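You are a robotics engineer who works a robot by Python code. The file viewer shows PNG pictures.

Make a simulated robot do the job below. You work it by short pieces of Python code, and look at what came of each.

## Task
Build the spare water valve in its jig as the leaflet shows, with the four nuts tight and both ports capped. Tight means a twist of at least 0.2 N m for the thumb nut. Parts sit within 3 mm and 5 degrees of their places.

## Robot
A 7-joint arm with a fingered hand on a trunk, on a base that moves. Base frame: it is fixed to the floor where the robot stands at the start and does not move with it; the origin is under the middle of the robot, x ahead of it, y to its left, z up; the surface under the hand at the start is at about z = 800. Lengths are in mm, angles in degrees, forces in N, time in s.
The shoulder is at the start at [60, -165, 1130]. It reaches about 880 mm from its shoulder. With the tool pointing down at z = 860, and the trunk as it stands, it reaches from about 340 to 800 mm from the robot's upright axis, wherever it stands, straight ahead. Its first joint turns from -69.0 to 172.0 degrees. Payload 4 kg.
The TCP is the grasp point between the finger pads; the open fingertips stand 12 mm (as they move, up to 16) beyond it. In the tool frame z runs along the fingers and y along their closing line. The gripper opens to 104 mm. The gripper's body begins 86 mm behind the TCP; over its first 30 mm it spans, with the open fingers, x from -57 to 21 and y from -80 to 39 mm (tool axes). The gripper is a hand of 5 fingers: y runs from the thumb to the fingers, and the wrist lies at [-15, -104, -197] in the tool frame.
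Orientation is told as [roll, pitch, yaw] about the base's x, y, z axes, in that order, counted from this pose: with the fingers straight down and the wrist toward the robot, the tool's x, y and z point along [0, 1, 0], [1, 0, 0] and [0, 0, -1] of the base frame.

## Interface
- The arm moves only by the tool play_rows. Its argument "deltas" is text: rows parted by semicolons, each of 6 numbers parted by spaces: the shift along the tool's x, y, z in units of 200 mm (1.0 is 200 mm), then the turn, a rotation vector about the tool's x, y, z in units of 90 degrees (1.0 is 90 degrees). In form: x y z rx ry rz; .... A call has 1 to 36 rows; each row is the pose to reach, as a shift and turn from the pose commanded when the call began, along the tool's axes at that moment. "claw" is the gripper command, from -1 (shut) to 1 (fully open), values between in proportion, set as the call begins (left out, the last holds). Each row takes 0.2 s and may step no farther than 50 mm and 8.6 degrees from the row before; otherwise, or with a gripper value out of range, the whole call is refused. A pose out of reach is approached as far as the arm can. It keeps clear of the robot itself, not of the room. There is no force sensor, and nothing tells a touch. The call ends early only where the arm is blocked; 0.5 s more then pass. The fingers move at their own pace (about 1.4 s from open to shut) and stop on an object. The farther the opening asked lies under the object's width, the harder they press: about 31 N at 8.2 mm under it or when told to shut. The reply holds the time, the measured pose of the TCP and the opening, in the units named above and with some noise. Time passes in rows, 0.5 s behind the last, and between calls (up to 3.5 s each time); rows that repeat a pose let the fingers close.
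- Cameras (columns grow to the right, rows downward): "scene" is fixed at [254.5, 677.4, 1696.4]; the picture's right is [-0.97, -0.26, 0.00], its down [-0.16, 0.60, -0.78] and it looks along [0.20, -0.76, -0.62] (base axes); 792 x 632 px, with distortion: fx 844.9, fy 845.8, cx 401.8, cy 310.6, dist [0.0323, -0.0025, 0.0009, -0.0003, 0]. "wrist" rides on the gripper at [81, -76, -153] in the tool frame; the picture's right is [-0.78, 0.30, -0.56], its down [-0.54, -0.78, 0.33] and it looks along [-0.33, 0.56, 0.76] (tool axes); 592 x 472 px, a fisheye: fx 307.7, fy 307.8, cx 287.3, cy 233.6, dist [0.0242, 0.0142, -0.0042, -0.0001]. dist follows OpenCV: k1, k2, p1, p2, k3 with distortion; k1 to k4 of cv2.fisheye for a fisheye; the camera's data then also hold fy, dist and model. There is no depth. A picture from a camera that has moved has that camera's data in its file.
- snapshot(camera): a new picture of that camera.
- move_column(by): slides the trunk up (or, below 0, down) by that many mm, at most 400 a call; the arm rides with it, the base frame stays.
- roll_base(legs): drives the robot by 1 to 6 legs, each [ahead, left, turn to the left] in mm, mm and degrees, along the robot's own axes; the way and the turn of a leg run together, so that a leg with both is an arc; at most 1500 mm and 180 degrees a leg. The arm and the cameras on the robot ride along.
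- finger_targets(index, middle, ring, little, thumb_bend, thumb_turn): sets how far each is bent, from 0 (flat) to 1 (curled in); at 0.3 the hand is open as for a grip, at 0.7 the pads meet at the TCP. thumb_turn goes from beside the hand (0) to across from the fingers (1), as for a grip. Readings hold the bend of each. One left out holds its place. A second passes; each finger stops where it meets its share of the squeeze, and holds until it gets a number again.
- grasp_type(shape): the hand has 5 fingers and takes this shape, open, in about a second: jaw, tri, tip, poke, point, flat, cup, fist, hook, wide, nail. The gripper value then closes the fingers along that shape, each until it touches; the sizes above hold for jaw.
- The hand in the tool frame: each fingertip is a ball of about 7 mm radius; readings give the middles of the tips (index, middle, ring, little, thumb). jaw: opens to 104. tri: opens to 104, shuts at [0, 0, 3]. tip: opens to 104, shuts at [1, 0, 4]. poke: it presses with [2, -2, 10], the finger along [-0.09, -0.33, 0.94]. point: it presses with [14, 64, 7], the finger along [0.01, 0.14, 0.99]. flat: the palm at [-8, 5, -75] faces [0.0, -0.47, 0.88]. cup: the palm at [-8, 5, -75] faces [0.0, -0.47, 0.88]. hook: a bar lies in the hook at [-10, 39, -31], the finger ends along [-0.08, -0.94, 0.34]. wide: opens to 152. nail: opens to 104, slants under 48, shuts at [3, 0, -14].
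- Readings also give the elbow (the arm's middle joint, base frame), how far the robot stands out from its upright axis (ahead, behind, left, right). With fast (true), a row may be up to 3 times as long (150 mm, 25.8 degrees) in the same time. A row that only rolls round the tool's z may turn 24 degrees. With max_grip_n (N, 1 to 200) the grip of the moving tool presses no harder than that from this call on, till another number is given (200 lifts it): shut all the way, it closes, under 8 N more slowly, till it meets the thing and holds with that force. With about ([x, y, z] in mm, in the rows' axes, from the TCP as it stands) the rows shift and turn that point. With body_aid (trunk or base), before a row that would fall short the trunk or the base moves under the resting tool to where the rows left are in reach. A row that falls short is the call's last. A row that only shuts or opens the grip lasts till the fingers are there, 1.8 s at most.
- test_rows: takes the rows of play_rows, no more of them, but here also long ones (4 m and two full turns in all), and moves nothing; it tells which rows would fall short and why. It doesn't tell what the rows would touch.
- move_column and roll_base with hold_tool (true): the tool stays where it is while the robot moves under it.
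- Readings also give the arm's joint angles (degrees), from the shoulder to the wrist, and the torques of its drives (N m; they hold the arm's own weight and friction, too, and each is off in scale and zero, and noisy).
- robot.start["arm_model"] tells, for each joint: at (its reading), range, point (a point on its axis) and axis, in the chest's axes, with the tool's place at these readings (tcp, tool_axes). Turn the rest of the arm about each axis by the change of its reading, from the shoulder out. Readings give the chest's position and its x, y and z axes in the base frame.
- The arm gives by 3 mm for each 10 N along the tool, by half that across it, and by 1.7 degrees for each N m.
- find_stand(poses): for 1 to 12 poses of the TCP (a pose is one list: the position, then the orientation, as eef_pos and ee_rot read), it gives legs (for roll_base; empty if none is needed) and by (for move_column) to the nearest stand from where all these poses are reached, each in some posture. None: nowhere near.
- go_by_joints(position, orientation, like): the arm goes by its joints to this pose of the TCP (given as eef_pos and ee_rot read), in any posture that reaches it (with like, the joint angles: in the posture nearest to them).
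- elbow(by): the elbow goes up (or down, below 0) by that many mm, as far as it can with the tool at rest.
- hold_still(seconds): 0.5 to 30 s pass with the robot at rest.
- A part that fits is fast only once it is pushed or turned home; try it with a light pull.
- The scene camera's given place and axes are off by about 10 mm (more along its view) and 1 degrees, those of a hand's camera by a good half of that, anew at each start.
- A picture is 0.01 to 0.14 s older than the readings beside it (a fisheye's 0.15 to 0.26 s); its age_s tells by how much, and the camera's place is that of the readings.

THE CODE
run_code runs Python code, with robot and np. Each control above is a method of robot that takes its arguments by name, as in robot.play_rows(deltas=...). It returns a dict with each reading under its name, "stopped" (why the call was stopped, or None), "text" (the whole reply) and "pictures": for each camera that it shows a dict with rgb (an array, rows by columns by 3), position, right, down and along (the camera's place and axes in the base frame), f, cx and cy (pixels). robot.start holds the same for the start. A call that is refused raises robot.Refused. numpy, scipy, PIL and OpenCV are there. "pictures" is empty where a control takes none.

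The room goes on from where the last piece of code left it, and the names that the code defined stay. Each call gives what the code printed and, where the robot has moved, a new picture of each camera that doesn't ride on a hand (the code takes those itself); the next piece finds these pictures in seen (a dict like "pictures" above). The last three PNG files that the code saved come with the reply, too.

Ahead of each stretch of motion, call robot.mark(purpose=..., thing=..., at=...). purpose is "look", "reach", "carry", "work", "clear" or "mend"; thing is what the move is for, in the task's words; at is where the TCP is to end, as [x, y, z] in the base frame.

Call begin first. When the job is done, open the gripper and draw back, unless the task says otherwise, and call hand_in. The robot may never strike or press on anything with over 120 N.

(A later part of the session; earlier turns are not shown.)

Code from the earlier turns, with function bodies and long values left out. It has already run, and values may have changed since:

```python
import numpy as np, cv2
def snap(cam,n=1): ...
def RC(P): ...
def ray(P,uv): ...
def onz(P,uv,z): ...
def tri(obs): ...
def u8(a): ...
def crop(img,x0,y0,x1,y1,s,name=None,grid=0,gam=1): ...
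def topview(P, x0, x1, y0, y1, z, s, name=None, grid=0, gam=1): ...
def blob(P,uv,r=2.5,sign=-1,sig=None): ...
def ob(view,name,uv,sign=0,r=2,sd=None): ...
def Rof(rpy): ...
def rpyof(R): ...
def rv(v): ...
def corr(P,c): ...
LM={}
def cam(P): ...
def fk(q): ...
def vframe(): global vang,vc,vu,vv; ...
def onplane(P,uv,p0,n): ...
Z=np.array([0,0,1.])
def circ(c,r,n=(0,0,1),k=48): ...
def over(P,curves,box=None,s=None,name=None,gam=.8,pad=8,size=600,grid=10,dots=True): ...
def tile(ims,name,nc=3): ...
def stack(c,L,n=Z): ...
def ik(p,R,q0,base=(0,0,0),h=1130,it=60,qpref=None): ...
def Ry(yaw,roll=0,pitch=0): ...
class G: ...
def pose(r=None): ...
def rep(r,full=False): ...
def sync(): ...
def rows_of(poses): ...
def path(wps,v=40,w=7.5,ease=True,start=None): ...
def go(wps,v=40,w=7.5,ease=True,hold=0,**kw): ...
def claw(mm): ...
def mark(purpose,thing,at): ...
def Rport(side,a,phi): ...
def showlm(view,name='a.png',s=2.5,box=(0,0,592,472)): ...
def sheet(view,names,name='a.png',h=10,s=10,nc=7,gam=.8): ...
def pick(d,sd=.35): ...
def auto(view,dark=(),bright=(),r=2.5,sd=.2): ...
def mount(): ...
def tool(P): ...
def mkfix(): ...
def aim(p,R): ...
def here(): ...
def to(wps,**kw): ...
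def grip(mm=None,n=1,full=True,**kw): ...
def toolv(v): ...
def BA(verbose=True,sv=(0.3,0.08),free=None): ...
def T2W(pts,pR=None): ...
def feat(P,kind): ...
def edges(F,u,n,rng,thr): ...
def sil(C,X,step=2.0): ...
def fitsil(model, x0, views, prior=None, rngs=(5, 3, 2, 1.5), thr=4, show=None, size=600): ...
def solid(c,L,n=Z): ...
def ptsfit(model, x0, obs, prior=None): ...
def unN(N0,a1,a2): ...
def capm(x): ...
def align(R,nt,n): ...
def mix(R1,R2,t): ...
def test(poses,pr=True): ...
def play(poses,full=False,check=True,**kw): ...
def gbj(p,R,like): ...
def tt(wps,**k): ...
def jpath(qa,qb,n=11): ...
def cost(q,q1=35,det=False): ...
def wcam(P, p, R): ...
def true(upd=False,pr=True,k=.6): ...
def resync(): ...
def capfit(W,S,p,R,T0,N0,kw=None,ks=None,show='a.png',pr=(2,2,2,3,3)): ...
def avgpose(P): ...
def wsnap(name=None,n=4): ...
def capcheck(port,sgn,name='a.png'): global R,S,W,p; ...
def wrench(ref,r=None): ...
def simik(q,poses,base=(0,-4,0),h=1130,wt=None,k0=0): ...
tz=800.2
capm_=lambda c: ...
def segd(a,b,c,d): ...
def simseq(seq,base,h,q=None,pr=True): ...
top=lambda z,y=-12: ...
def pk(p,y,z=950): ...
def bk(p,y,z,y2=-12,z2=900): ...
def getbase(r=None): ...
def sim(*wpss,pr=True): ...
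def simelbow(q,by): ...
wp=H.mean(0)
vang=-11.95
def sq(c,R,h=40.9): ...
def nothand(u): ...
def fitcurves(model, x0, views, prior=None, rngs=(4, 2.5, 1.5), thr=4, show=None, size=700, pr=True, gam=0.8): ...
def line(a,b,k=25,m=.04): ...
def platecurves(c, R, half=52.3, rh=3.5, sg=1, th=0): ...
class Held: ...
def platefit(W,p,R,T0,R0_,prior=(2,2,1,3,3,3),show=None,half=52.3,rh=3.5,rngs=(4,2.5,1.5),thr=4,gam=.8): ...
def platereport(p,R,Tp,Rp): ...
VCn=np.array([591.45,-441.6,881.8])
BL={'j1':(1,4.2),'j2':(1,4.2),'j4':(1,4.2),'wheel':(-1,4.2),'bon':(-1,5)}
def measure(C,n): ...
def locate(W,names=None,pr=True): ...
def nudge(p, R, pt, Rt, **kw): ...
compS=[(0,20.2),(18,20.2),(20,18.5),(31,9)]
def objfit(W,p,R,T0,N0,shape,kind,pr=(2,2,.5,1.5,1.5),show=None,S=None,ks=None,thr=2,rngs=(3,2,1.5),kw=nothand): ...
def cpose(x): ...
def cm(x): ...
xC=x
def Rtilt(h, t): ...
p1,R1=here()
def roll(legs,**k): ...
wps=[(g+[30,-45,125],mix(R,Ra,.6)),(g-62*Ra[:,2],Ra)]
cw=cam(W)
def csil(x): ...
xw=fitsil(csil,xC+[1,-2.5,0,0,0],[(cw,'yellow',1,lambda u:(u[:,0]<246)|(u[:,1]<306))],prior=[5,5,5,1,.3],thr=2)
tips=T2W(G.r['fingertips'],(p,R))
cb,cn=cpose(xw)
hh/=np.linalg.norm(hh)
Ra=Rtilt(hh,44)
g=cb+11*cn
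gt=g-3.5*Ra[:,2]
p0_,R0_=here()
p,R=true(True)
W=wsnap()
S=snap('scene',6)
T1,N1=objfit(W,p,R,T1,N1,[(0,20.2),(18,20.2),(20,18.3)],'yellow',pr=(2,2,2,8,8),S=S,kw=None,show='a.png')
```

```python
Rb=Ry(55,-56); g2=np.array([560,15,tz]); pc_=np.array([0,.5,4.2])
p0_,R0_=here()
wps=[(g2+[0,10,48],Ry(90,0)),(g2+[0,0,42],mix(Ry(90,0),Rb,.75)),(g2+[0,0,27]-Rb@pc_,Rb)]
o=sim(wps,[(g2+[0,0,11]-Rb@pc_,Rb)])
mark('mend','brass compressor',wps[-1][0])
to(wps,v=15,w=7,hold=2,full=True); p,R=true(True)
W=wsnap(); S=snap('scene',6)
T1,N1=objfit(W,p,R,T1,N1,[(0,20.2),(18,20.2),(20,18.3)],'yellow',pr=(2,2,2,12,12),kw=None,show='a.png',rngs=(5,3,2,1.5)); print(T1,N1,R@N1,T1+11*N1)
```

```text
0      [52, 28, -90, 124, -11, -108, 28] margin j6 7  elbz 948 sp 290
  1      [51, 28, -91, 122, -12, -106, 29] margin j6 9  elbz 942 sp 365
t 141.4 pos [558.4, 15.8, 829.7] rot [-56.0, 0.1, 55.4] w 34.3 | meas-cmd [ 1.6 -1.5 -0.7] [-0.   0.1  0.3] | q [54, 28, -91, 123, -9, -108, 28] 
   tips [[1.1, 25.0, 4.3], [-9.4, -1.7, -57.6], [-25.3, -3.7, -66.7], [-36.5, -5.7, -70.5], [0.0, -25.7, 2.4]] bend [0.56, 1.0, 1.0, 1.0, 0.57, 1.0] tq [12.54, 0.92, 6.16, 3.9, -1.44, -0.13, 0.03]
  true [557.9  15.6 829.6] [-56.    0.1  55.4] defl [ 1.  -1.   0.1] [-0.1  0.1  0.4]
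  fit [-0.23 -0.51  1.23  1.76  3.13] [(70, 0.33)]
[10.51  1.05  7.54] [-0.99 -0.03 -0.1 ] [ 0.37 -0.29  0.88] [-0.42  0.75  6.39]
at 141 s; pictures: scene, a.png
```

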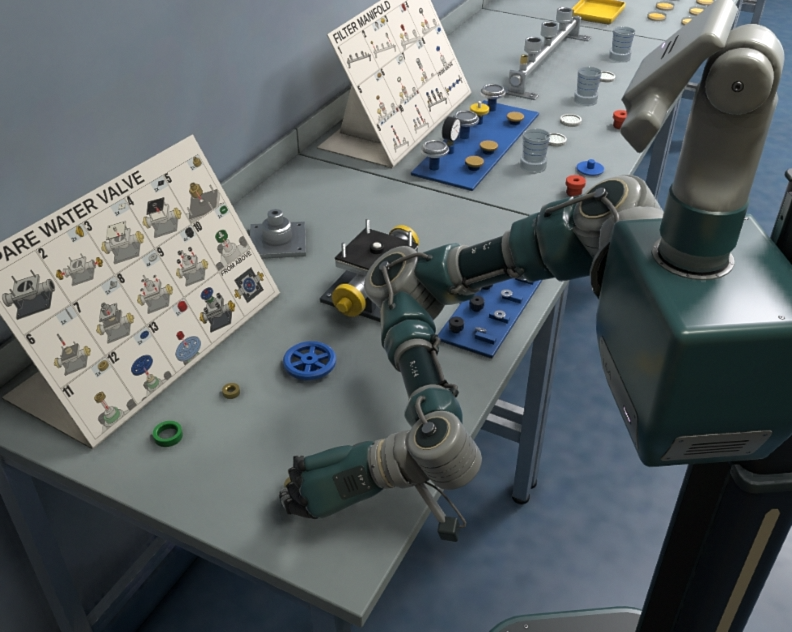

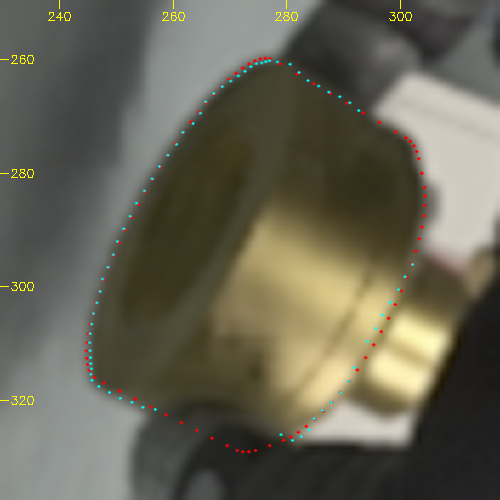

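```python
Rb2=Ry(55,-61); xd=Rb[:,0].copy(); xd[2]=0; xd/=np.linalg.norm(xd); pc_=np.array([-.3,.7,5.5])
c0=np.r_[(p+R@pc_)[:2],tz]
wps=[(c0+[0,0,18.3]-Rb2@pc_,Rb2),(c0+xd*2.5+[0,0,15.3]-Rb2@pc_,Rb2),(c0+xd*5+[0,0,12]-Rb2@pc_,Rb2)]
o=sim(wps)
to(wps,v=2.5,w=2,hold=1,full=True); p,R=true()
W=wsnap(); T1,N1=objfit(W,p,R,R.T@(c0+xd*5-p),R.T@Z,[(0,20.2),(18,20.2),(20,18.3)],'yellow',pr=(2,2,2,12,12),kw=None,show='b.png',rngs=(6,4,2,1.5)); print(R@N1,p+R@T1)
if (R@N1)[2]>.88:
    grip(56,n=1,max_grip_n=7); W=wsnap(); crop(W['rgb'],200,220,360,380,3.5,'a.png',20,.7)
```

```text
0      [53, 26, -95, 120, -15, -109, 28] margin j6 6  elbz 943 sp 379
t 143.3 pos [554.1, 19.1, 814.9] rot [-60.9, -0.2, 54.9] w 34.3 | meas-cmd [ 1.1 -0.8 -0.5] [0.2 0.  0.1] | q [53, 25, -95, 120, -15, -110, 28] 
   tips [[-0.4, 25.6, 4.4], [-9.4, -1.7, -57.6], [-25.3, -3.7, -66.7], [-36.5, -5.7, -70.5], [0.0, -25.7, 2.4]] bend [0.56, 1.0, 1.0, 1.0, 0.57, 1.0] tq [11.62, 0.52, 5.3, 4.05, -0.95, -0.28, 0.07]
  true [553.6  19.  814.8] [-61.   -0.2  54.9] defl [0.  0.4 0.2] [ 0.2 -0.1 -0.1]
  fit [-1.88  0.64 -1.21  7.82  0.03] [(45, 0.27)]
[ 0.11 -0.08  0.99] [558.31  16.92 802.43]
t 144.8 pos [553.6, 18.7, 814.1] rot [-60.9, -0.2, 54.8] w 57.7 | meas-cmd [ 0.6 -1.2 -1.3] [ 0.2  0.  -0. ] | q [53, 25, -95, 120, -15, -110, 28] 
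   tips [[0.1, 35.7, 4.4], [-8.3, -3.8, -47.4], [-25.4, -7.1, -56.8], [-35.8, -8.1, -64.3], [0.0, -36.2, 2.2]] bend [0.48, 0.93, 0.96, 0.98, 0.48, 1.0] tq [11.86, 0.43, 5.82, 4.18, -1.09, -0.25, 0.03]
at 145 s; pictures: scene, b.png, a.png
```

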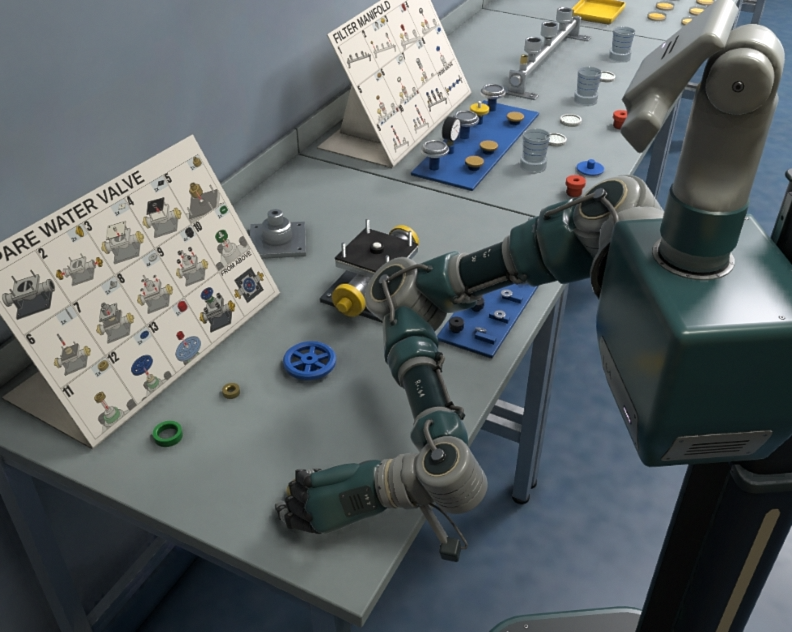

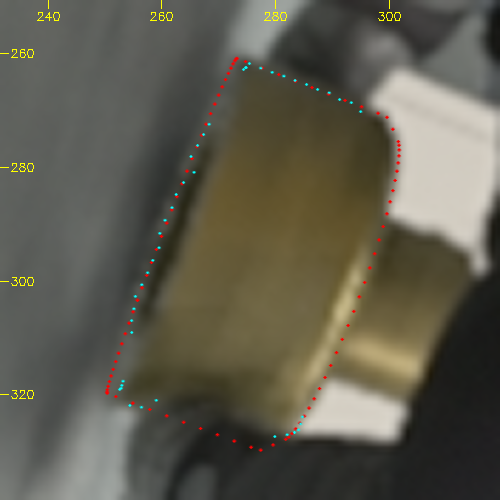

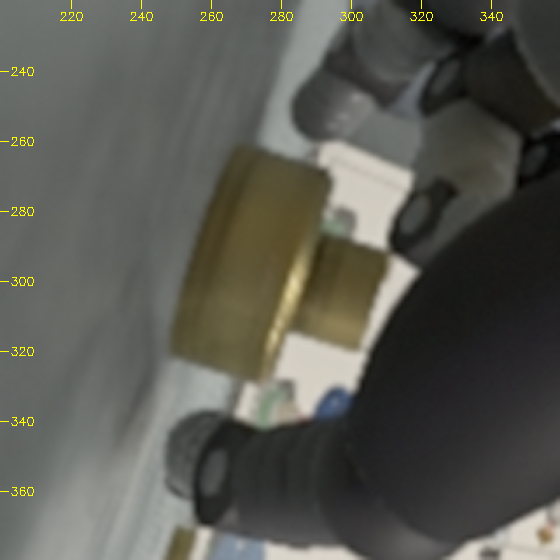

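```python
p0_,R0_=here(); comp=np.array([557.5,17.5,tz]); RC_=Ry(42)
wps=[(p0_+[0,0,28],mix(R0_,RC_,.15)),(comp+[0,0,56],RC_)]
sim(wps)
mark('mend','brass compressor',comp+[0,0,16])
to(wps,v=15,w=7.5)
rep(robot.grasp_type(shape='tri'),True); p,R=true(True)
W=wsnap()
x=fitsil(lambda x:[solid([x[0],x[1],tz],compS[:3])],comp[:2],[(cam(W),'yellow',1,lambda u:(u[:,0]<262)|(u[:,1]>315))],thr=2,show='a.png',size=400)
comp=np.r_[x,tz]
```

```text
0      [43, 42, -52, 126, 38, -84, 43] margin j6 6  elbz 949 sp 276
t 147.4 pos [559.8, 17.3, 857.3] rot [-0.1, 0.1, 41.8] w 57.4 | meas-cmd [ 2.9 -1.5  0.3] [-0.1  0.1 -0. ] | q [44, 41, -52, 126, 37, -85, 44] 
t 148.3 pos [559.8, 17.3, 857.1] rot [-0.2, 0.0, 41.8] w 96.3 | meas-cmd [ 2.9 -1.5  0.1] [-0.1 -0.1 -0. ] | q [44, 41, -52, 126, 37, -85, 44] 
   tips [[9.1, 58.1, 3.3], [-8.3, 55.2, 3.7], [-24.9, -6.8, -54.6], [-35.8, -8.7, -62.2], [0.2, -58.4, 1.4]] bend [0.3, 0.33, 0.95, 0.97, 0.34, 0.98] tq [12.2, 3.38, 6.56, 3.91, -0.54, 0.49, -0.01]
  true [558.9  18.3 857.2] [-0.2 -0.  41.8] defl [1.4 0.8 1. ] [-0.1 -0.1 -0.2]
  fit [559.29  15.27] [(62, 0.31)]
at 151 s; pictures: scene, a.png
```

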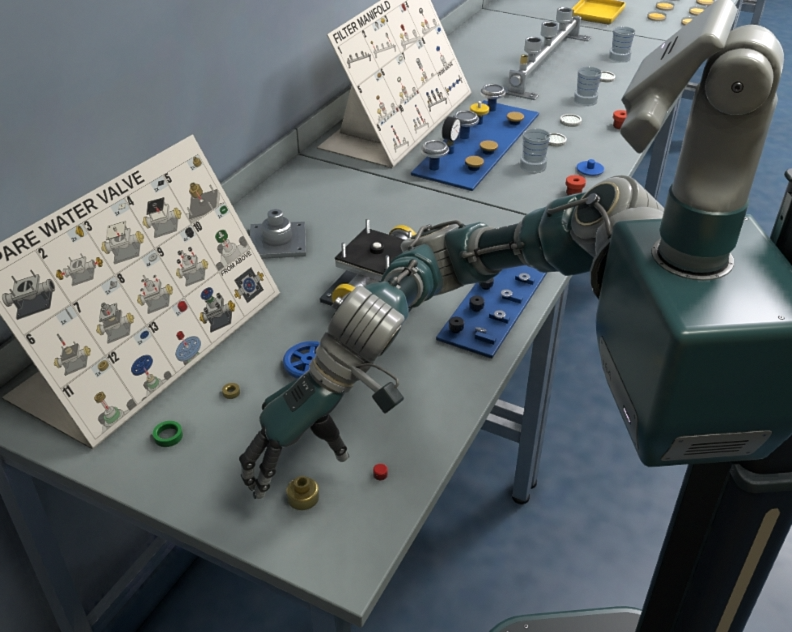

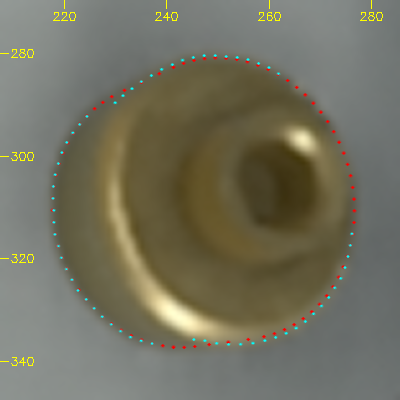

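```python
gC=comp+[0,0,15.4]
mark('reach','brass compressor',gC)
to([(gC,RC_)],v=12,hold=2,claw=claw(50)); true(True)
grip(29,n=1,max_grip_n=7); play([(G.cp,G.cR)]*3,True,max_grip_n=18); p,R=true(True)
W=wsnap(); T1,N1=objfit(W,p,R,R.T@(comp-p),R.T@Z,compS,'yellow',pr=(2,2,.2,.2,.2)); print(T1,N1)
mark('carry','brass compressor',VCn+[0,0,22])
p0_,R0_=here(); to([(p0_+[0,0,20],R0_)],v=8,hold=1,full=True); p,R=true(True)
W=wsnap(); S=snap('scene',6); T1,N1=objfit(W,p,R,T1,N1,compS,'yellow',pr=(1,1,1,3,3),S=S,kw=None,show='a.png'); print(T1,N1)
```

```text
t 154.1 pos [559.3, 16.3, 815.2] rot [-0.2, 0.0, 41.8] w 49.7 | meas-cmd [ 1.5  0.2 -0.6] [-0.2 -0.1 -0.2] | q [39, 42, -54, 124, 32, -79, 43] 
  true [558.5  15.8 815.1] [-0.2 -0.  41.8] defl [-0.8  0.5 -0.5] [-0.1 -0.1 -0.2]
t 155.6 pos [559.4, 16.3, 815.2] rot [-0.2, 0.0, 41.8] w 36.8 | meas-cmd [ 1.6  0.2 -0.6] [-0.2 -0.1 -0.2] | q [39, 42, -54, 124, 32, -79, 43] 
   tips [[8.6, 23.7, 3.8], [-8.9, 23.8, 3.8], [-24.5, -6.8, -60.2], [-36.0, -8.4, -66.4], [0.8, -26.8, 2.3]] bend [0.56, 0.57, 0.98, 0.99, 0.55, 1.0] tq [12.12, 4.0, 6.67, 4.61, -0.45, 0.43, 0.01]
t 156.5 pos [559.3, 16.4, 815.2] rot [-0.2, 0.1, 41.8] w 34.7 | meas-cmd [ 1.5  0.3 -0.6] [-0.3 -0.1 -0.2] | q [39, 42, -54, 124, 32, -79, 43] 
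   tips [[9.9, 22.4, 3.2], [-9.3, 24.8, 2.7], [-25.0, -5.6, -64.7], [-36.9, -4.5, -70.2], [0.4, -26.3, 2.8]] bend [0.57, 0.57, 1.0, 1.0, 0.56, 1.0] tq [12.08, 4.13, 6.72, 4.06, -0.6, 0.46, 0.02]
  true [558.5  15.9 815.1] [-0.2  0.1 41.8] defl [-0.3  0.3 -0.2] [-0.1  0.  -0.1]
  fit [ 1.01 -0.31  0.    0.   -0.  ] [(25, 0.1)]
[ 0.09 -0.1  14.9 ] [-0. -0. -1.]
t 157.6 pos [559.8, 14.7, 834.4] rot [-0.2, 0.1, 42.3] w 34.0 | meas-cmd [ 2.  -1.4 -1.4] [-0.3 -0.1  0.3] | q [41, 42, -53, 125, 35, -81, 43] 
   tips [[9.9, 22.4, 3.2], [-8.7, 24.3, 4.5], [-25.0, -5.6, -64.7], [-36.9, -4.5, -70.2], [0.4, -26.3, 2.8]] bend [0.58, 0.58, 1.0, 1.0, 0.56, 1.0] tq [12.94, 4.51, 7.28, 4.65, -0.61, 0.62, -0.03]
  true [559.2  14.9 834.1] [-0.2  0.  42.2] defl [ 0.6 -0.8 -1. ] [ 0.  -0.   0.4]
  fit [ 0.35 -0.56 -0.37  0.38  1.03] [(82, 0.24), (76, 0.6)]
[ 0.44 -0.66 14.53] [-0.01  0.02 -1.  ]
at 158 s; pictures: scene, a.png
```

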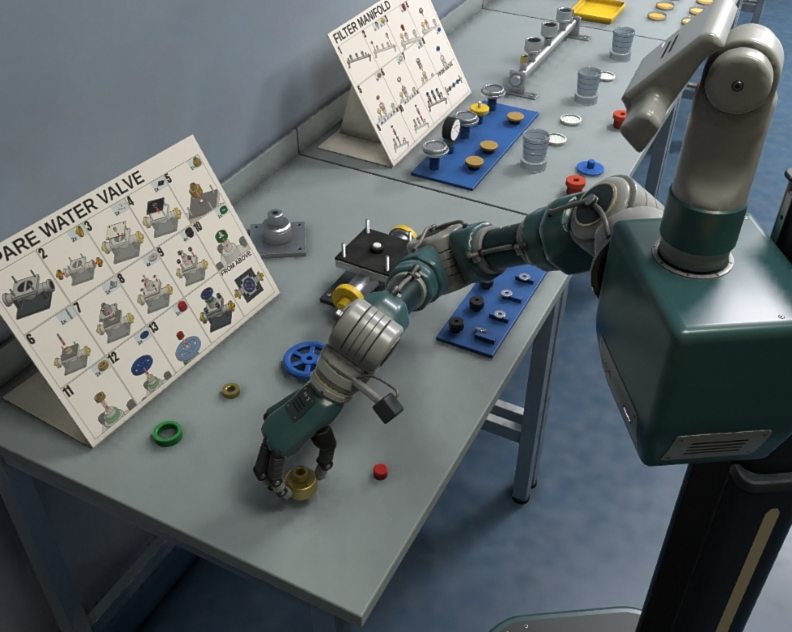

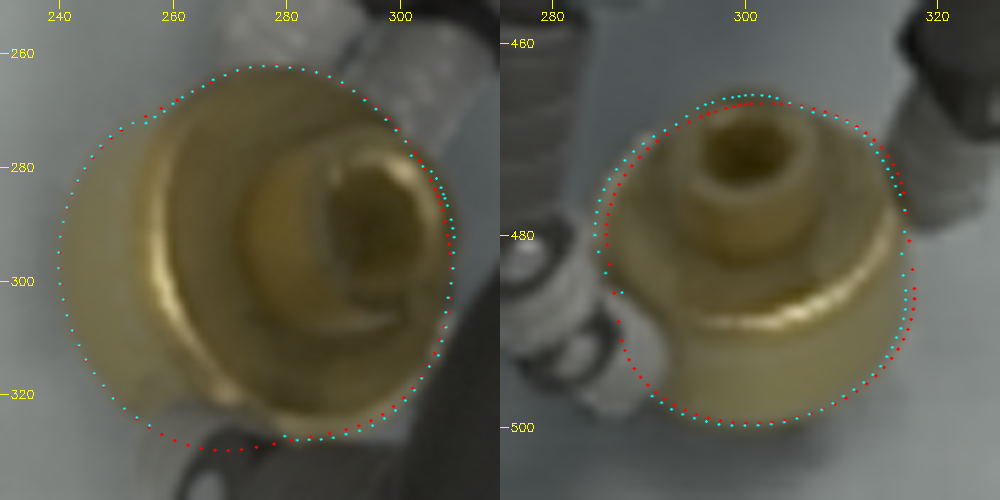

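```python
b,h=getbase(); p0_,R0_=here()
up=simik(G.r['joint angles'],path([(p0_+[10,-20,110],R0_)],start=(p0_,R0_)),b,h)[-1][0]
spn=np.array([357,-614,0.])
for hd,xy in ((-12,(98,-106)),(-22,(98,-106)),(-30,(98,-106)),(-22,(110,-140))):
  for ys in (-20,-55):
    print(hd,xy,ys)
    simseq([('comp',[([585,-400,950],Ry(0)),top(905,0)]),('spin',[top(960,0),(spn+[0,0,940],Ry(ys)),(spn+[0,0,880],Ry(ys))]),('v',[(spn+[0,0,935],Ry(ys)),([500,-500,1000],Ry(-25)),top(1005,-15),top(975,-15)]),
      ('bon',[top(1020,-15),([815,-538,960],Ry(-20)),([815,-538,852],Ry(-20))]),('v',[([815,-538,950],Ry(-20)),([700,-490,1060],Ry(-30)),top(1060,-53),top(940,-53)])],(*xy,hd),h,q=up)
```

```text
-12 (98, -106) -20
  comp   [45, 58, -38, 111, 56, -75, 27] margin j4 19  elbz 1001 sp 155
  spin   [35, 117, -65, 124, 67, -23, 41] margin j4 19  elbz 1023 sp 186
  v      [50, 51, -31, 114, 49, -95, 40] margin j6 16  elbz 1006 sp 165
  bon    [69, 22, -41, 35, 38, -59, 12] margin j6 15  elbz 1022 sp 160
  v      [60, 48, -51, 112, 37, -110, 82] margin j6 0 err 31 elbz 1027 sp 165
-12 (98, -106) -55
  comp   [45, 58, -38, 111, 56, -75, 27] margin j4 19  elbz 1001 sp 155
  spin   [31, 112, -57, 131, 46, -54, 92] margin j4 13  elbz 1023 sp 186
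  v      [52, 52, -33, 114, 50, -94, 41] margin j4 12  elbz 1012 sp 170
  bon    [70, 22, -42, 35, 40, -58, 13] margin j6 16  elbz 1029 sp 164
  v      [61, 48, -52, 112, 38, -110, 82] margin j6 0 err 29 elbz 1030 sp 167
-22 (98, -106) -20
  comp   [53, 44, -45, 105, 53, -78, 23] margin j4 23  elbz 991 sp 169
  spin   [26, 102, -45, 121, 68, -36, 37] margin j4 22  elbz 1007 sp 179
  v      [60, 39, -42, 108, 47, -94, 39] margin j6 16  elbz 1010 sp 175
  bon    [170, 147, -147, 2, -164, 115, -172] margin j1 0 err 1007 elbz 856 sp 178
  v      [-66, -23, -147, 2, -164, -115, 172] margin j1 0 err 1333 elbz 1023 sp 761
-22 (98, -106) -55
  comp   [53, 44, -45, 105, 53, -78, 23] margin j4 23  elbz 991 sp 169
  spin   [25, 93, -38, 128, 47, -68, 81] margin j4 16  elbz 1008 sp 180
  v      [61, 40, -43, 108, 48, -93, 39] margin j4 16  elbz 1014 sp 178
  bon    [77, 5, -51, 16, 46, -51, 7] margin j4 4 err 11 elbz 1034 sp 180
  v      [-59, 147, 50, 106, -108, 69, -73] margin j1 0 err 698 elbz 1100 sp 293
-30 (98, -106) -20
  comp   [57, 33, -50, 100, 52, -78, 21] margin j4 24  elbz 986 sp 172
  spin   [27, 83, -33, 119, 65, -53, 28] margin j4 25  elbz 1004 sp 184
  v      [65, 30, -49, 102, 47, -92, 37] margin j6 17  elbz 1018 sp 188
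  bon    [-66, -23, 147, 144, 164, 115, 172] margin j1 0 err 1258 elbz 1019 sp 194
  v      [-46, 147, 29, 107, 84, -39, 123] margin j1 0 err 777 elbz 1238 sp 205
-30 (98, -106) -55
  comp   [57, 33, -50, 100, 52, -78, 21] margin j4 24  elbz 986 sp 172
  spin   [32, 73, -36, 124, 43, -82, 69] margin j4 19  elbz 1005 sp 184
  v      [65, 30, -49, 102, 47, -92, 37] margin j6 17  elbz 1018 sp 188
  bon    [-66, -23, 147, 144, 164, 115, 172] margin j1 0 err 1258 elbz 1019 sp 194
  v      [-46, 147, 29, 107, 84, -39, 123] margin j1 0 err 777 elbz 1238 sp 205
-22 (110, -140) -20
  comp   [52, 42, -46, 111, 50, -80, 29] margin j4 25  elbz 985 sp 151
  spin   [27, 105, -48, 128, 60, -36, 46] margin j4 14  elbz 1002 sp 161
  v      [60, 37, -43, 113, 46, -97, 44] margin j6 12  elbz 1006 sp 152
  bon    [73, 8, -50, 31, 40, -57, 16] margin j6 13  elbz 1026 sp 157
  v      [69, 34, -63, 109, 38, -111, 86] margin j6 0 err 29 elbz 1038 sp 163
-22 (110, -140) -55
  comp   [52, 42, -46, 111, 50, -80, 29] margin j4 25  elbz 985 sp 151
  spin   [24, 94, -38, 134, 45, -71, 87] margin j4 9  elbz 1003 sp 161
  v      [60, 38, -45, 113, 47, -97, 44] margin j4 9  elbz 1010 sp 156
  bon    [73, 8, -51, 31, 41, -57, 16] margin j6 14  elbz 1031 sp 160
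  v      [69, 34, -64, 109, 39, -111, 87] margin j6 0 err 28 elbz 1040 sp 164
at 158 s; pictures: none, as the robot has not moved
```

```python
to([(p0_+[10,-20,112],R0_)],v=25,full=True)
roll([[0,0,-33.2]]); print(G.r['gripper_width'])
Rt=align(Ry(3),N1,Z); pt=np.r_[VCn[:2],903.5]-Rt@T1
to([(pt+[0,25,32],Rt),(pt+[0,0,16],Rt),(pt,Rt)],v=26,hold=4,full=True); true()
W=wsnap('W15'); p,R=locate(W,['j1','j2','j4','wheel','bon']); S=snap('scene',8)
T1,N1=objfit(W,p,R,T1,N1,compS,'yellow',pr=(1,1,.3,1.5,1.5),kw=None); print(T1,N1,p+R@T1-VCn)
cur=stack(p+R@T1,[(0,20.2),(31,9.5),(31,6.2)],R@N1)+[circ(VCn+[0,0,5.6],11),circ(VCn+[0,0,15.6],11)]
tile([over(wcam(W,p,R),cur,size=600,gam=.6),over(cam(S),cur,size=600,gam=.6)],'a.png')
```

```text
t 159.1 pos [568.7, -5.3, 946.3] rot [-0.1, 0.1, 42.3] w 33.3 | meas-cmd [ 0.9 -1.4 -1.5] [-0.2  0.   0.3] | q [53, 44, -44, 128, 51, -93, 42] 
   tips [[9.9, 22.4, 3.2], [-8.7, 24.3, 4.5], [-25.0, -5.6, -64.7], [-36.9, -4.5, -70.2], [0.4, -26.3, 2.8]] bend [0.58, 0.58, 1.0, 1.0, 0.56, 1.0] tq [13.69, 3.53, 7.29, 1.65, -0.55, 0.52, -0.05]
t 161.5 pos [546.8, -277.8, 947.7] rot [0.0, 0.0, 9.5] w 32.4 | meas-cmd [ 0.6 -0.1  0.8] [ 0. -0. -0.] | q [53, 44, -44, 128, 51, -93, 42] 
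[92.1, -100.2, -11.5] [96.5, -105.5, 1132.9]
32.4
t 165.2 pos [591.7, -441.7, 918.5] rot [-0.6, -0.8, 3.2] w 32.1 | meas-cmd [-0.2  0.2  0.5] [-0.   0.2  0.2] | q [46, 58, -36, 111, 57, -76, 24] 
   tips [[9.3, 22.5, 4.2], [-7.9, 23.9, 3.9], [-25.0, -5.6, -64.7], [-36.9, -4.5, -70.2], [-0.2, -25.1, 2.4]] bend [0.57, 0.57, 1.0, 1.0, 0.56, 1.0] tq [13.58, 7.47, 8.3, 2.84, -0.32, 0.82, 0.02]
  true [ 592.  -441.7  919.1] [-0.6 -0.8  3.1] defl [0.1 0.1 1. ] [-0.   0.1  0.1]
  locate ['j1', 'j2', 'j4', 'wheel'] [ 0.32  0.09 -0.05  0.01 -0.01 -0.  ] res 0.27
  fit [-0.13 -0.34 -0.2   0.72  1.06] [(75, 0.4)]
[ 0.3  -1.   14.33] [-0.02  0.04 -1.  ] [ 0.03  0.06 22.89]
at 165 s; pictures: scene, a.png
```

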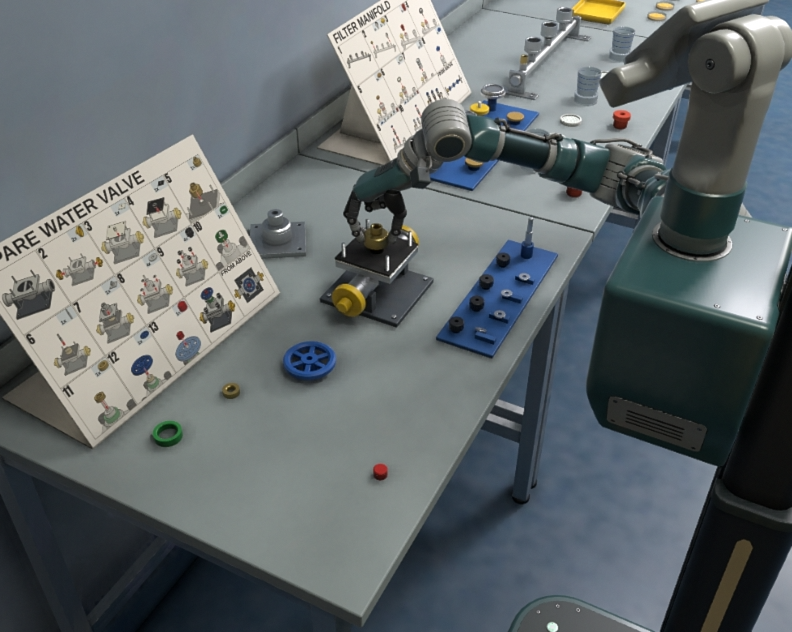

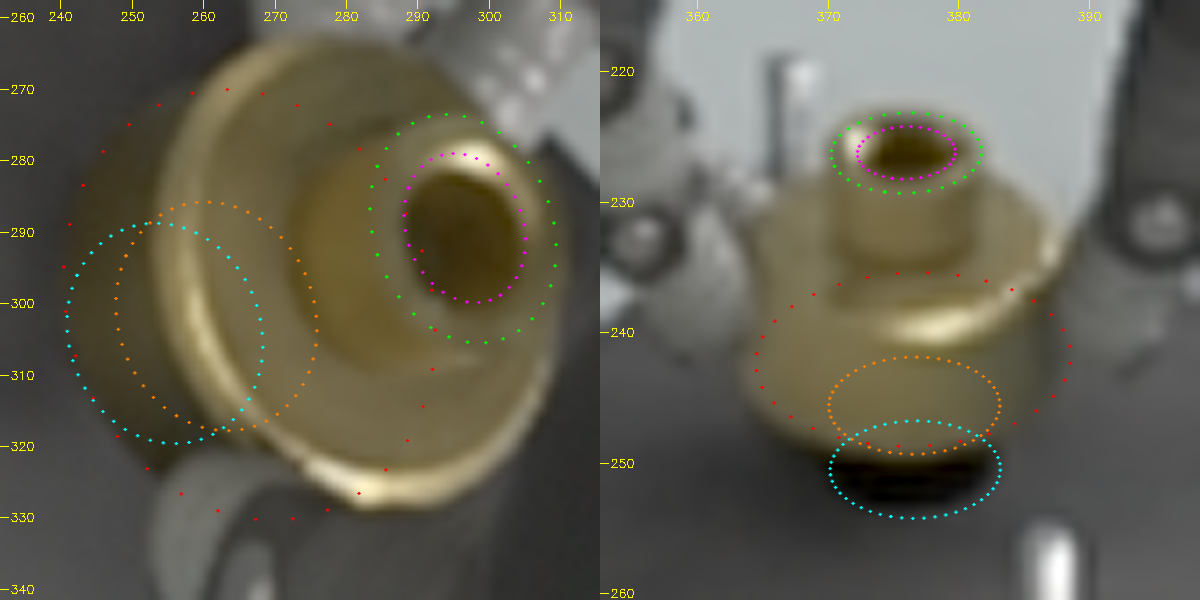

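```python
G.op=p-G.cp; G.oR=R@G.cR.T; p0_,R0_=here(); ref=G.r
to([(p0_+[-.6,0,-4],R0_),(p0_+[-.6,0,-18.5],R0_)],v=3,hold=2,full=True); true(); print(wrench(ref))
W=wsnap(); p,R=locate(W,['j1','j2','j4','wheel','bon']); S=snap('scene',8)
T1,N1=objfit(W,p,R,T1,N1,compS,'yellow',pr=(1,1,1,1.5,1.5),kw=None); print(T1,N1,p+R@T1-VCn)
cur=stack(VCn+[0,0,5.6],[(0,20.2),(31,9.5),(31,6.2)])
tile([over(wcam(W,p,R),cur,size=500,gam=.6),over(cam(S),cur,size=500,gam=.6)],'a.png')
```

```text
t 167.4 pos [591.2, -441.4, 902.7] rot [-0.7, -1.0, 3.0] w 33.2 | meas-cmd [-0.1  0.5  3.2] [-0.1 -0.  -0. ] | q [43, 58, -36, 111, 56, -74, 24] 
   tips [[9.3, 22.5, 4.2], [-9.0, 22.6, 4.6], [-25.0, -5.6, -64.7], [-36.9, -4.5, -70.2], [-0.2, -25.1, 2.4]] bend [0.58, 0.58, 1.0, 1.0, 0.56, 1.0] tq [10.24, 6.9, 5.49, 2.03, -0.27, 0.14, -0.05]
  true [ 590.6 -440.9  903.2] [-0.7 -1.   3.1] defl [-1.1  0.8  2.7] [-0.1 -0.1 -0.1]
(array([ 0.5, -0.3, -7. ]), array([-0.04, -0.01, -0.02]))
  locate ['j1', 'j2', 'j4', 'wheel'] [ 0.78 -0.27  0.04 -0.02 -0.04  0.  ] res 0.27
  fit [ 0.45 -0.92 -2.15  2.87  1.44] [(75, 0.3)]
[ 0.75 -1.92 12.18] [-0.07  0.06 -1.  ] [-1.81  0.98  9.26]
at 167 s; pictures: scene, a.png
```

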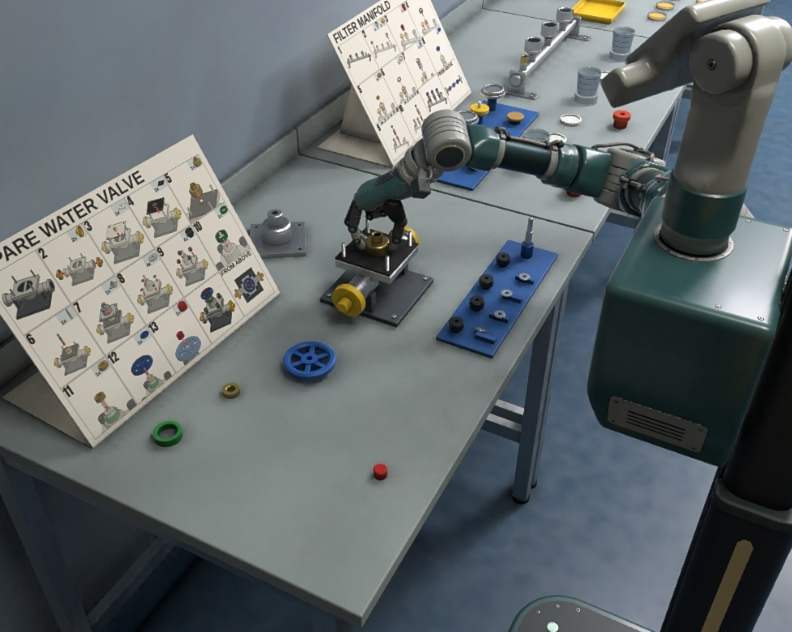

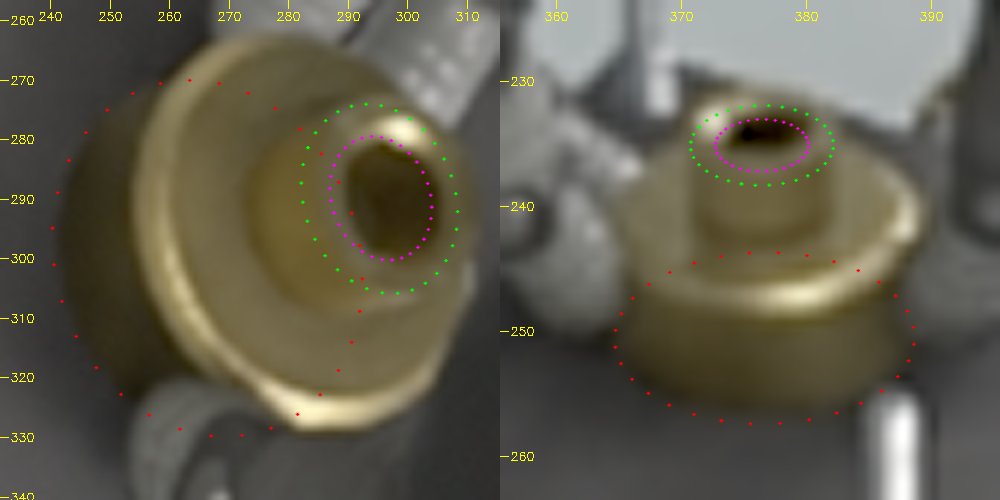

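```python
mark('work','brass compressor',p0_+[0,0,-19])
to([(p0_+[-.3,0,-23],R0_)],v=2.5,hold=1,full=True); true(); print(wrench(ref))
S=snap('scene',8); a=over(cam(S),cur,size=450,gam=.5)
mark('clear','brass compressor',p0_+[0,0,30])
to([(p0_+[-.3,0,-16],R0_)],v=7,claw=claw(54),hold=3)
to([(p0_+[0,0,28],R0_)],v=15,hold=2); true(True)
W=wsnap('W16'); p,R=locate(W,['j1','j2','j4','wheel','bon']); S=snap('scene',12)
tile([a,over(cam(S),cur,size=450,gam=.5),over(wcam(W,p,R),cur,size=450,gam=.5)],'a.png')
x=fitsil(lambda x:[solid(x[:3],[(0,20.2),(18,20.2),(20,18.3),(31,9.3),(32,8.3)])],[*VCn[:2],888.5],[(wcam(W,p,R),'yellow',1),(cam(S),'yellow',1)],thr=1.5,show='b.png',size=400)
```

```text
t 168.1 pos [592.8, -442.5, 901.4] rot [-0.7, -1.1, 3.1] w 33.1 | meas-cmd [ 1.2 -0.6  6.4] [-0.1 -0.1  0.1] | q [43, 58, -36, 111, 56, -73, 24] 
   tips [[8.1, 22.2, 3.9], [-9.1, 23.3, 2.9], [-25.0, -5.6, -64.7], [-36.9, -4.5, -70.2], [0.5, -25.7, 3.3]] bend [0.59, 0.58, 1.0, 1.0, 0.55, 1.0] tq [8.0, 7.1, 4.23, 0.72, -0.33, 0.01, -0.2]
  true [ 592.5 -442.1  901.9] [-0.7 -1.2  3.1] defl [ 0.5 -0.5  5.9] [-0.1 -0.4 -0. ]
(array([  2.7,  -0.9, -11.9]), array([-0.01, -0.01,  0.12]))
t 169.4 pos [591.3, -441.3, 903.8] rot [-0.6, -0.9, 3.2] w 52.5 | meas-cmd [-0.3  0.6  1.8] [-0.   0.1  0.2] | q [43, 58, -36, 111, 56, -74, 24] 
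t 170.9 pos [591.9, -440.5, 945.9] rot [-0.6, -0.9, 3.2] w 53.4 | meas-cmd [ 0.   1.4 -0.1] [-0.   0.1  0.2] | q [49, 57, -35, 111, 59, -80, 24] 
  true [ 591.6 -440.1  946.3] [-0.6 -0.9  3.2] defl [-0.7  1.6 -0.7] [-0.  -0.1  0. ]
  locate ['j1', 'j2', 'j4', 'wheel'] [ 0.52 -0.66 -0.02 -0.03 -0.02 -0.03] res 0.24
  fit [ 590.58 -441.72  890.34] [(80, 0.29), (88, 0.17)]
at 171 s; pictures: scene, a.png, b.png
```

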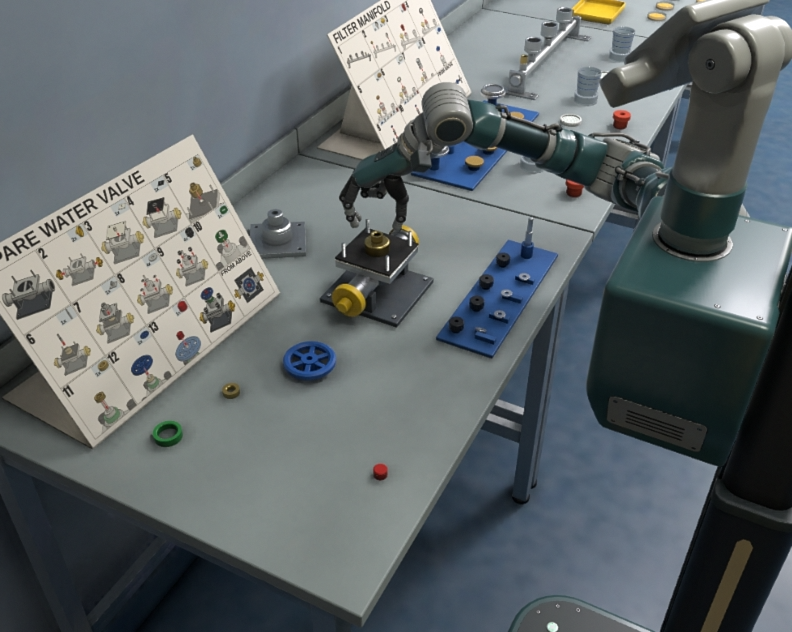

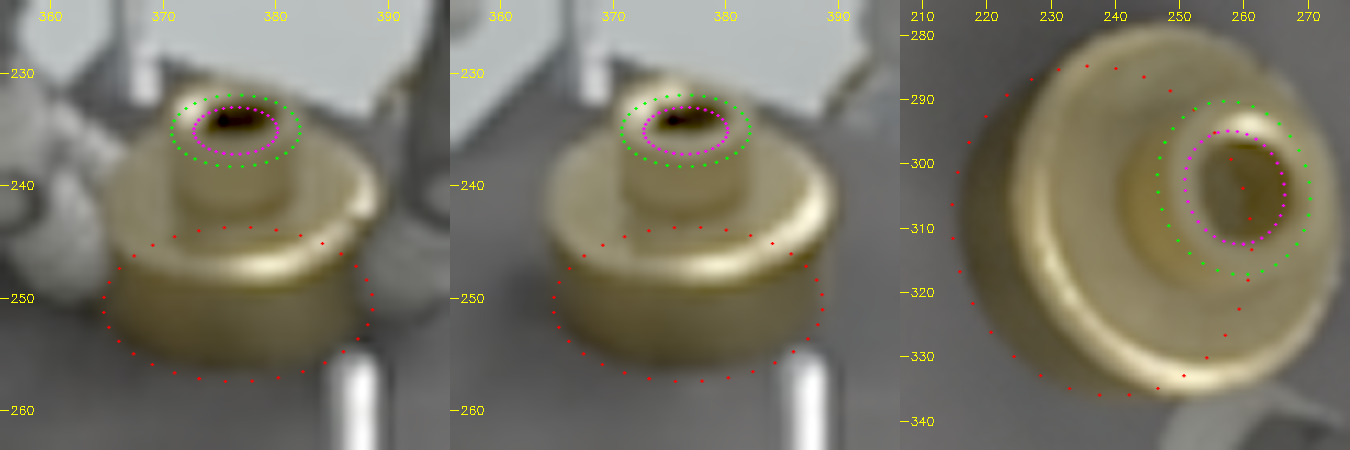

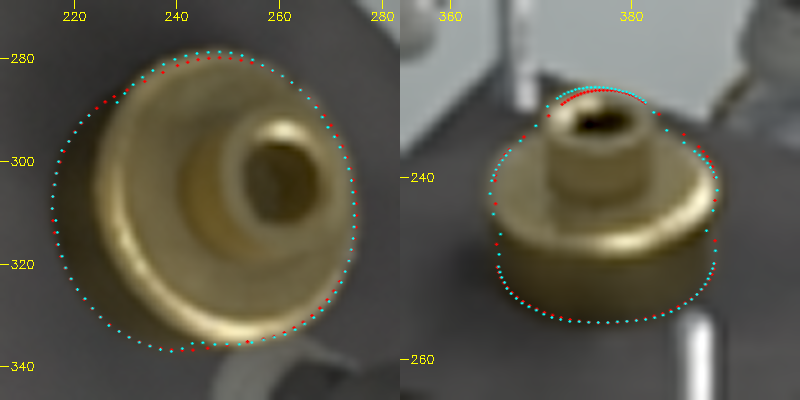

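```python
cw=wcam(W,p,R); cs=cam(S)
def zax(C,uv,xy):
    d=ray(C,uv)[0];o=C['position'];t=((np.array(xy)-o[:2])@d[:2])/(d[:2]@d[:2]);X=o+t*d;return np.round(X,2)
print('table',zax(cam('S0'),blob(cam('S0'),(316.2,519.2),4,-1),(519.3,67.0)),zax(cam('W14'),(264.2,302.3),(519.3,67.0)))
us=blob(cs,(376.2,233.7),3,-1); print(us,'now',zax(cs,us,VCn[:2]),zax(cw,(260.3,304.3),VCn[:2]),tri([(cs,us),(cw,(260.3,304.3))]))
# black sheet top from its outline
x=fitcurves(lambda x:platecurves(x[:3],rv([0,0,x[3]]),52.1)[:2],[*VCn[:2],887,vang],[(cw,1,nothand),(cs,1,None)],thr=2,rngs=(2,1.5),prior=[.5,.5,2,.5])
# pin top from the earlier pictures
C=cam('W15') 
a=over(cam('W9'),stack(wp,[(0,6.5),(15,6.5)]),size=400,gam=1.8)
b=crop(cs['rgb'],355,222,398,265,12,None,5,.4); c=crop(W['rgb'],205,270,285,350,6.5,None,10,.4)
tile([a,b,c],'a.png')
```

```text
table [518.66  66.72 832.54] [519.17  66.8  830.31]
[377.66 233.85] now [ 589.52 -442.19  920.9 ] [ 590.9  -442.16  920.13] (array([ 589.71, -441.41,  921.64]), [np.float64(0.47248777031110273), np.float64(0.47248777031137257)])
  fit [ 591.99 -442.06  885.82  -12.63] [(23, 0.41), (25, 0.12), (25, 0.09), (25, 0.08)]
at 171 s; pictures: a.png
```

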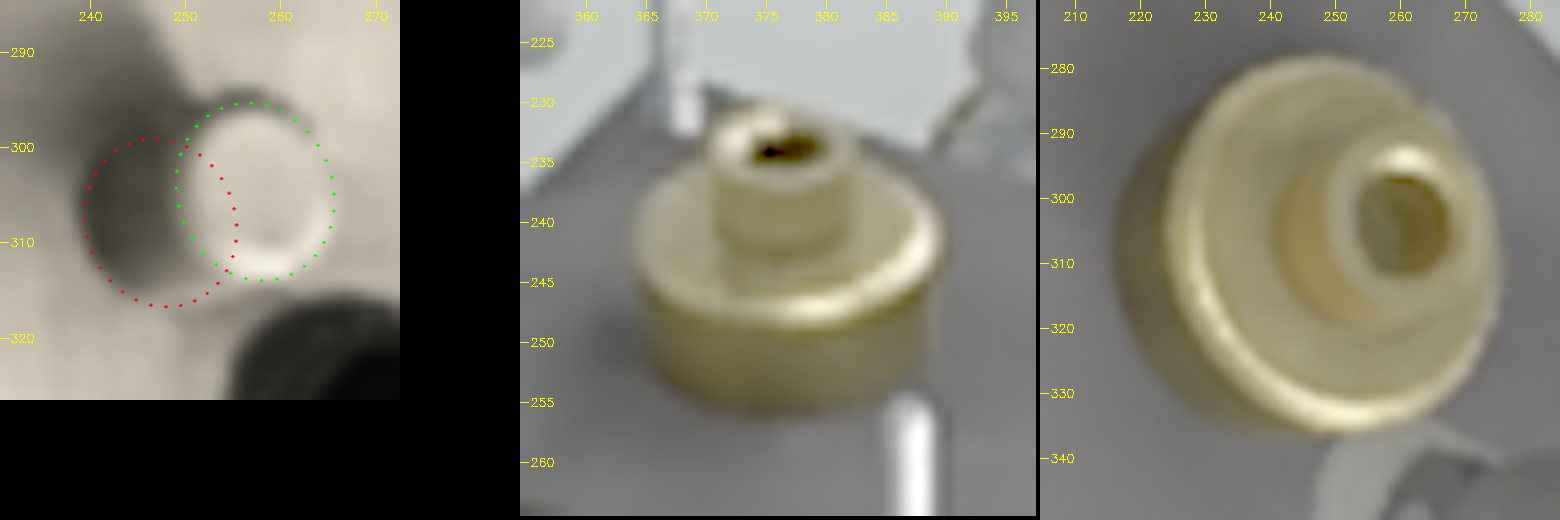

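```python
compTop=np.array([590.7,-441.8,921.0]); S_comp=S
spn=onz(cam('S0'),(526.1,254.7),807.3)[0]; print(spn); RS=Ry(-25)
sp0=np.r_[spn[:2],0]
wps=[([540,-480,968],Ry(-8)),(sp0+[25,20,950],RS),(sp0+[0,0,915],RS)]
sim(wps,[(sp0+[0,0,855],RS)],[(sp0+[0,0,905],RS),([500,-510,985],Ry(-15)),top(985,-5),top(950,-5)])
mark('reach','spindle',sp0+[0,0,855])
to(wps,v=32,hold=4,claw=claw(28),full=True); p,R=true(True)
W=wsnap('W17'); S=snap('scene',8); cw=cam(W)
cur=stack(sp0,[(807.3,10),(833,10),(833,5.5),(859,5.5),(859,4),(889,4)])
tile([over(cw,cur,size=750,gam=.8,pad=14),over(cam(S),cur,size=750,gam=.8)],'a.png')
```

```text
[ 356.61 -614.12  807.3 ]
  0      [34, 121, -60, 126, 71, -27, 46] margin j4 17  elbz 1038 sp 211
  1      [37, 114, -70, 124, 52, -27, 57] margin j4 19  elbz 1234 sp 192
  2      [48, 55, -33, 112, 55, -85, 31] margin j4 17  elbz 1010 sp 177
t 174.2 pos [357.7, -613.5, 916.9] rot [0.3, -0.2, -25.4] w 28.9 | meas-cmd [1.1 1.8 2.5] [ 0.2 -0.2 -0.2] | q [36, 121, -60, 127, 69, -29, 47] 
   tips [[7.1, 20.3, 4.3], [-9.2, 20.4, 3.1], [-24.9, -6.6, -56.1], [-37.6, -9.3, -62.5], [0.2, -21.6, 3.4]] bend [0.59, 0.6, 0.95, 0.96, 0.59, 1.0] tq [2.01, 12.18, 6.62, -1.31, -0.19, 0.5, -0.06]
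  true [ 356.4 -613.5  916.6] [  0.3  -0.2 -25.4] defl [-0.2  0.7  1.6] [ 0.2 -0.3 -0.4]
at 174 s; pictures: scene, a.png
```

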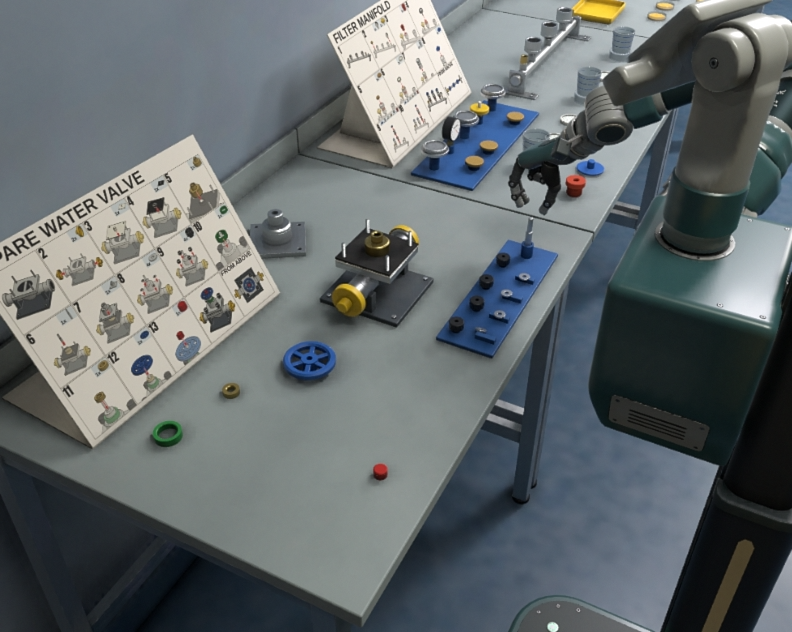

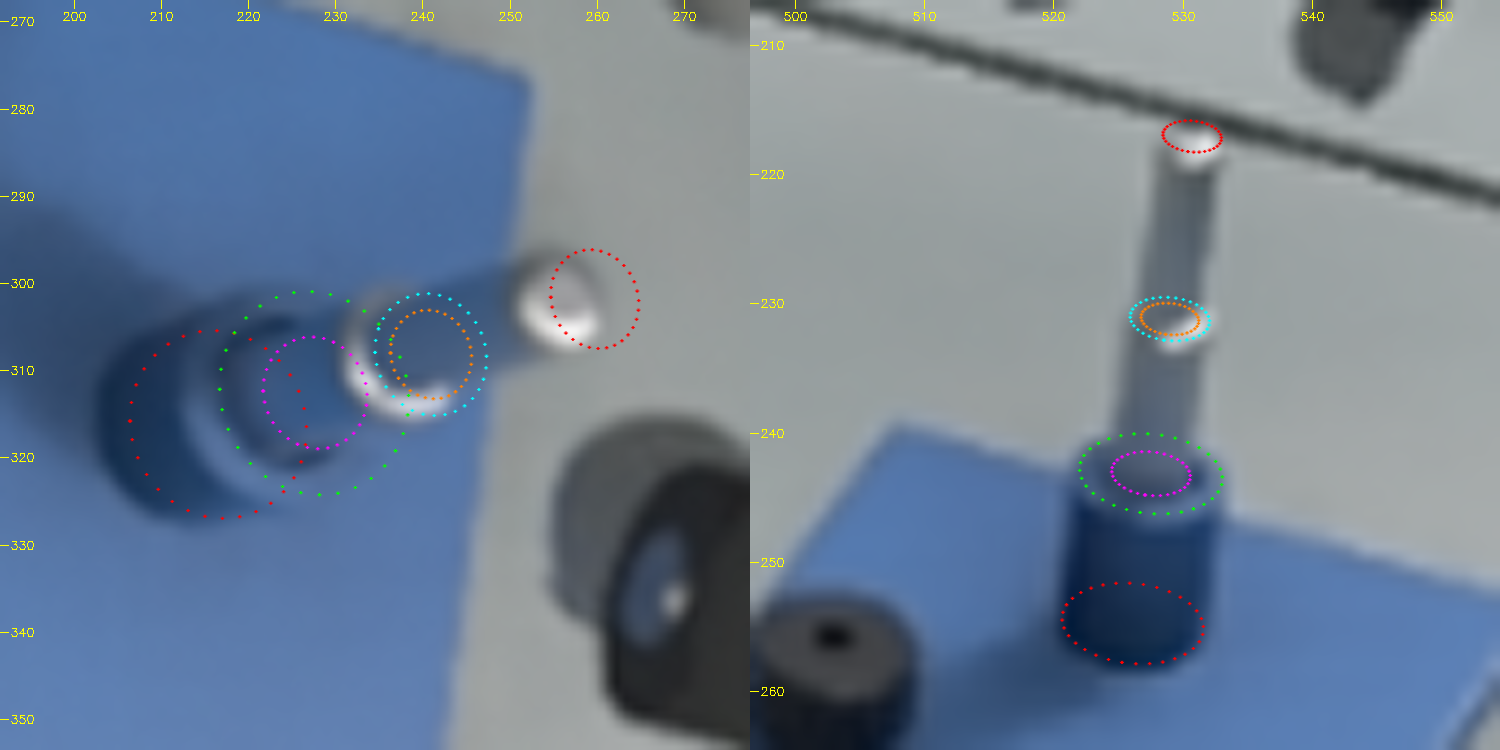

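```python
BL.update({'n4':(-1,2.7),'n3':(-1,2.7),'n2':(-1,2.7),'n1':(-1,2.7),'w4':(-1,3),'w3':(-1,3),'w2':(-1,3)})
p,R=locate(W,['n4','n3','n2','w4','w3']); cw=wcam(W,p,R); cs=cam(S)
for a,b in (((254.8,301.7),(530.6,217.9)),((237.3,308),(528.7,231.6)),((223.5,313),(527.2,243.2)),((213.3,316.5),(526,255.2))):
    X,e=tri([(cw,a),(cs,b)]); print(X,np.round(e,2))
showlm('W17','a.png',1.6)
```

```text
locate ['n4', 'n3', 'n2', 'w4', 'w3'] [ 0.28 -0.9   0.67 -0.   -0.02 -0.01] res 0.67
[ 356.66 -611.47  888.95] [0.29 0.29]
[ 356.88 -612.01  859.39] [0.07 0.07]
[ 356.53 -610.61  835.05] [0.33 0.33]
[ 356.49 -611.77  807.8 ] [0.01 0.01]
at 174 s; pictures: a.png
```

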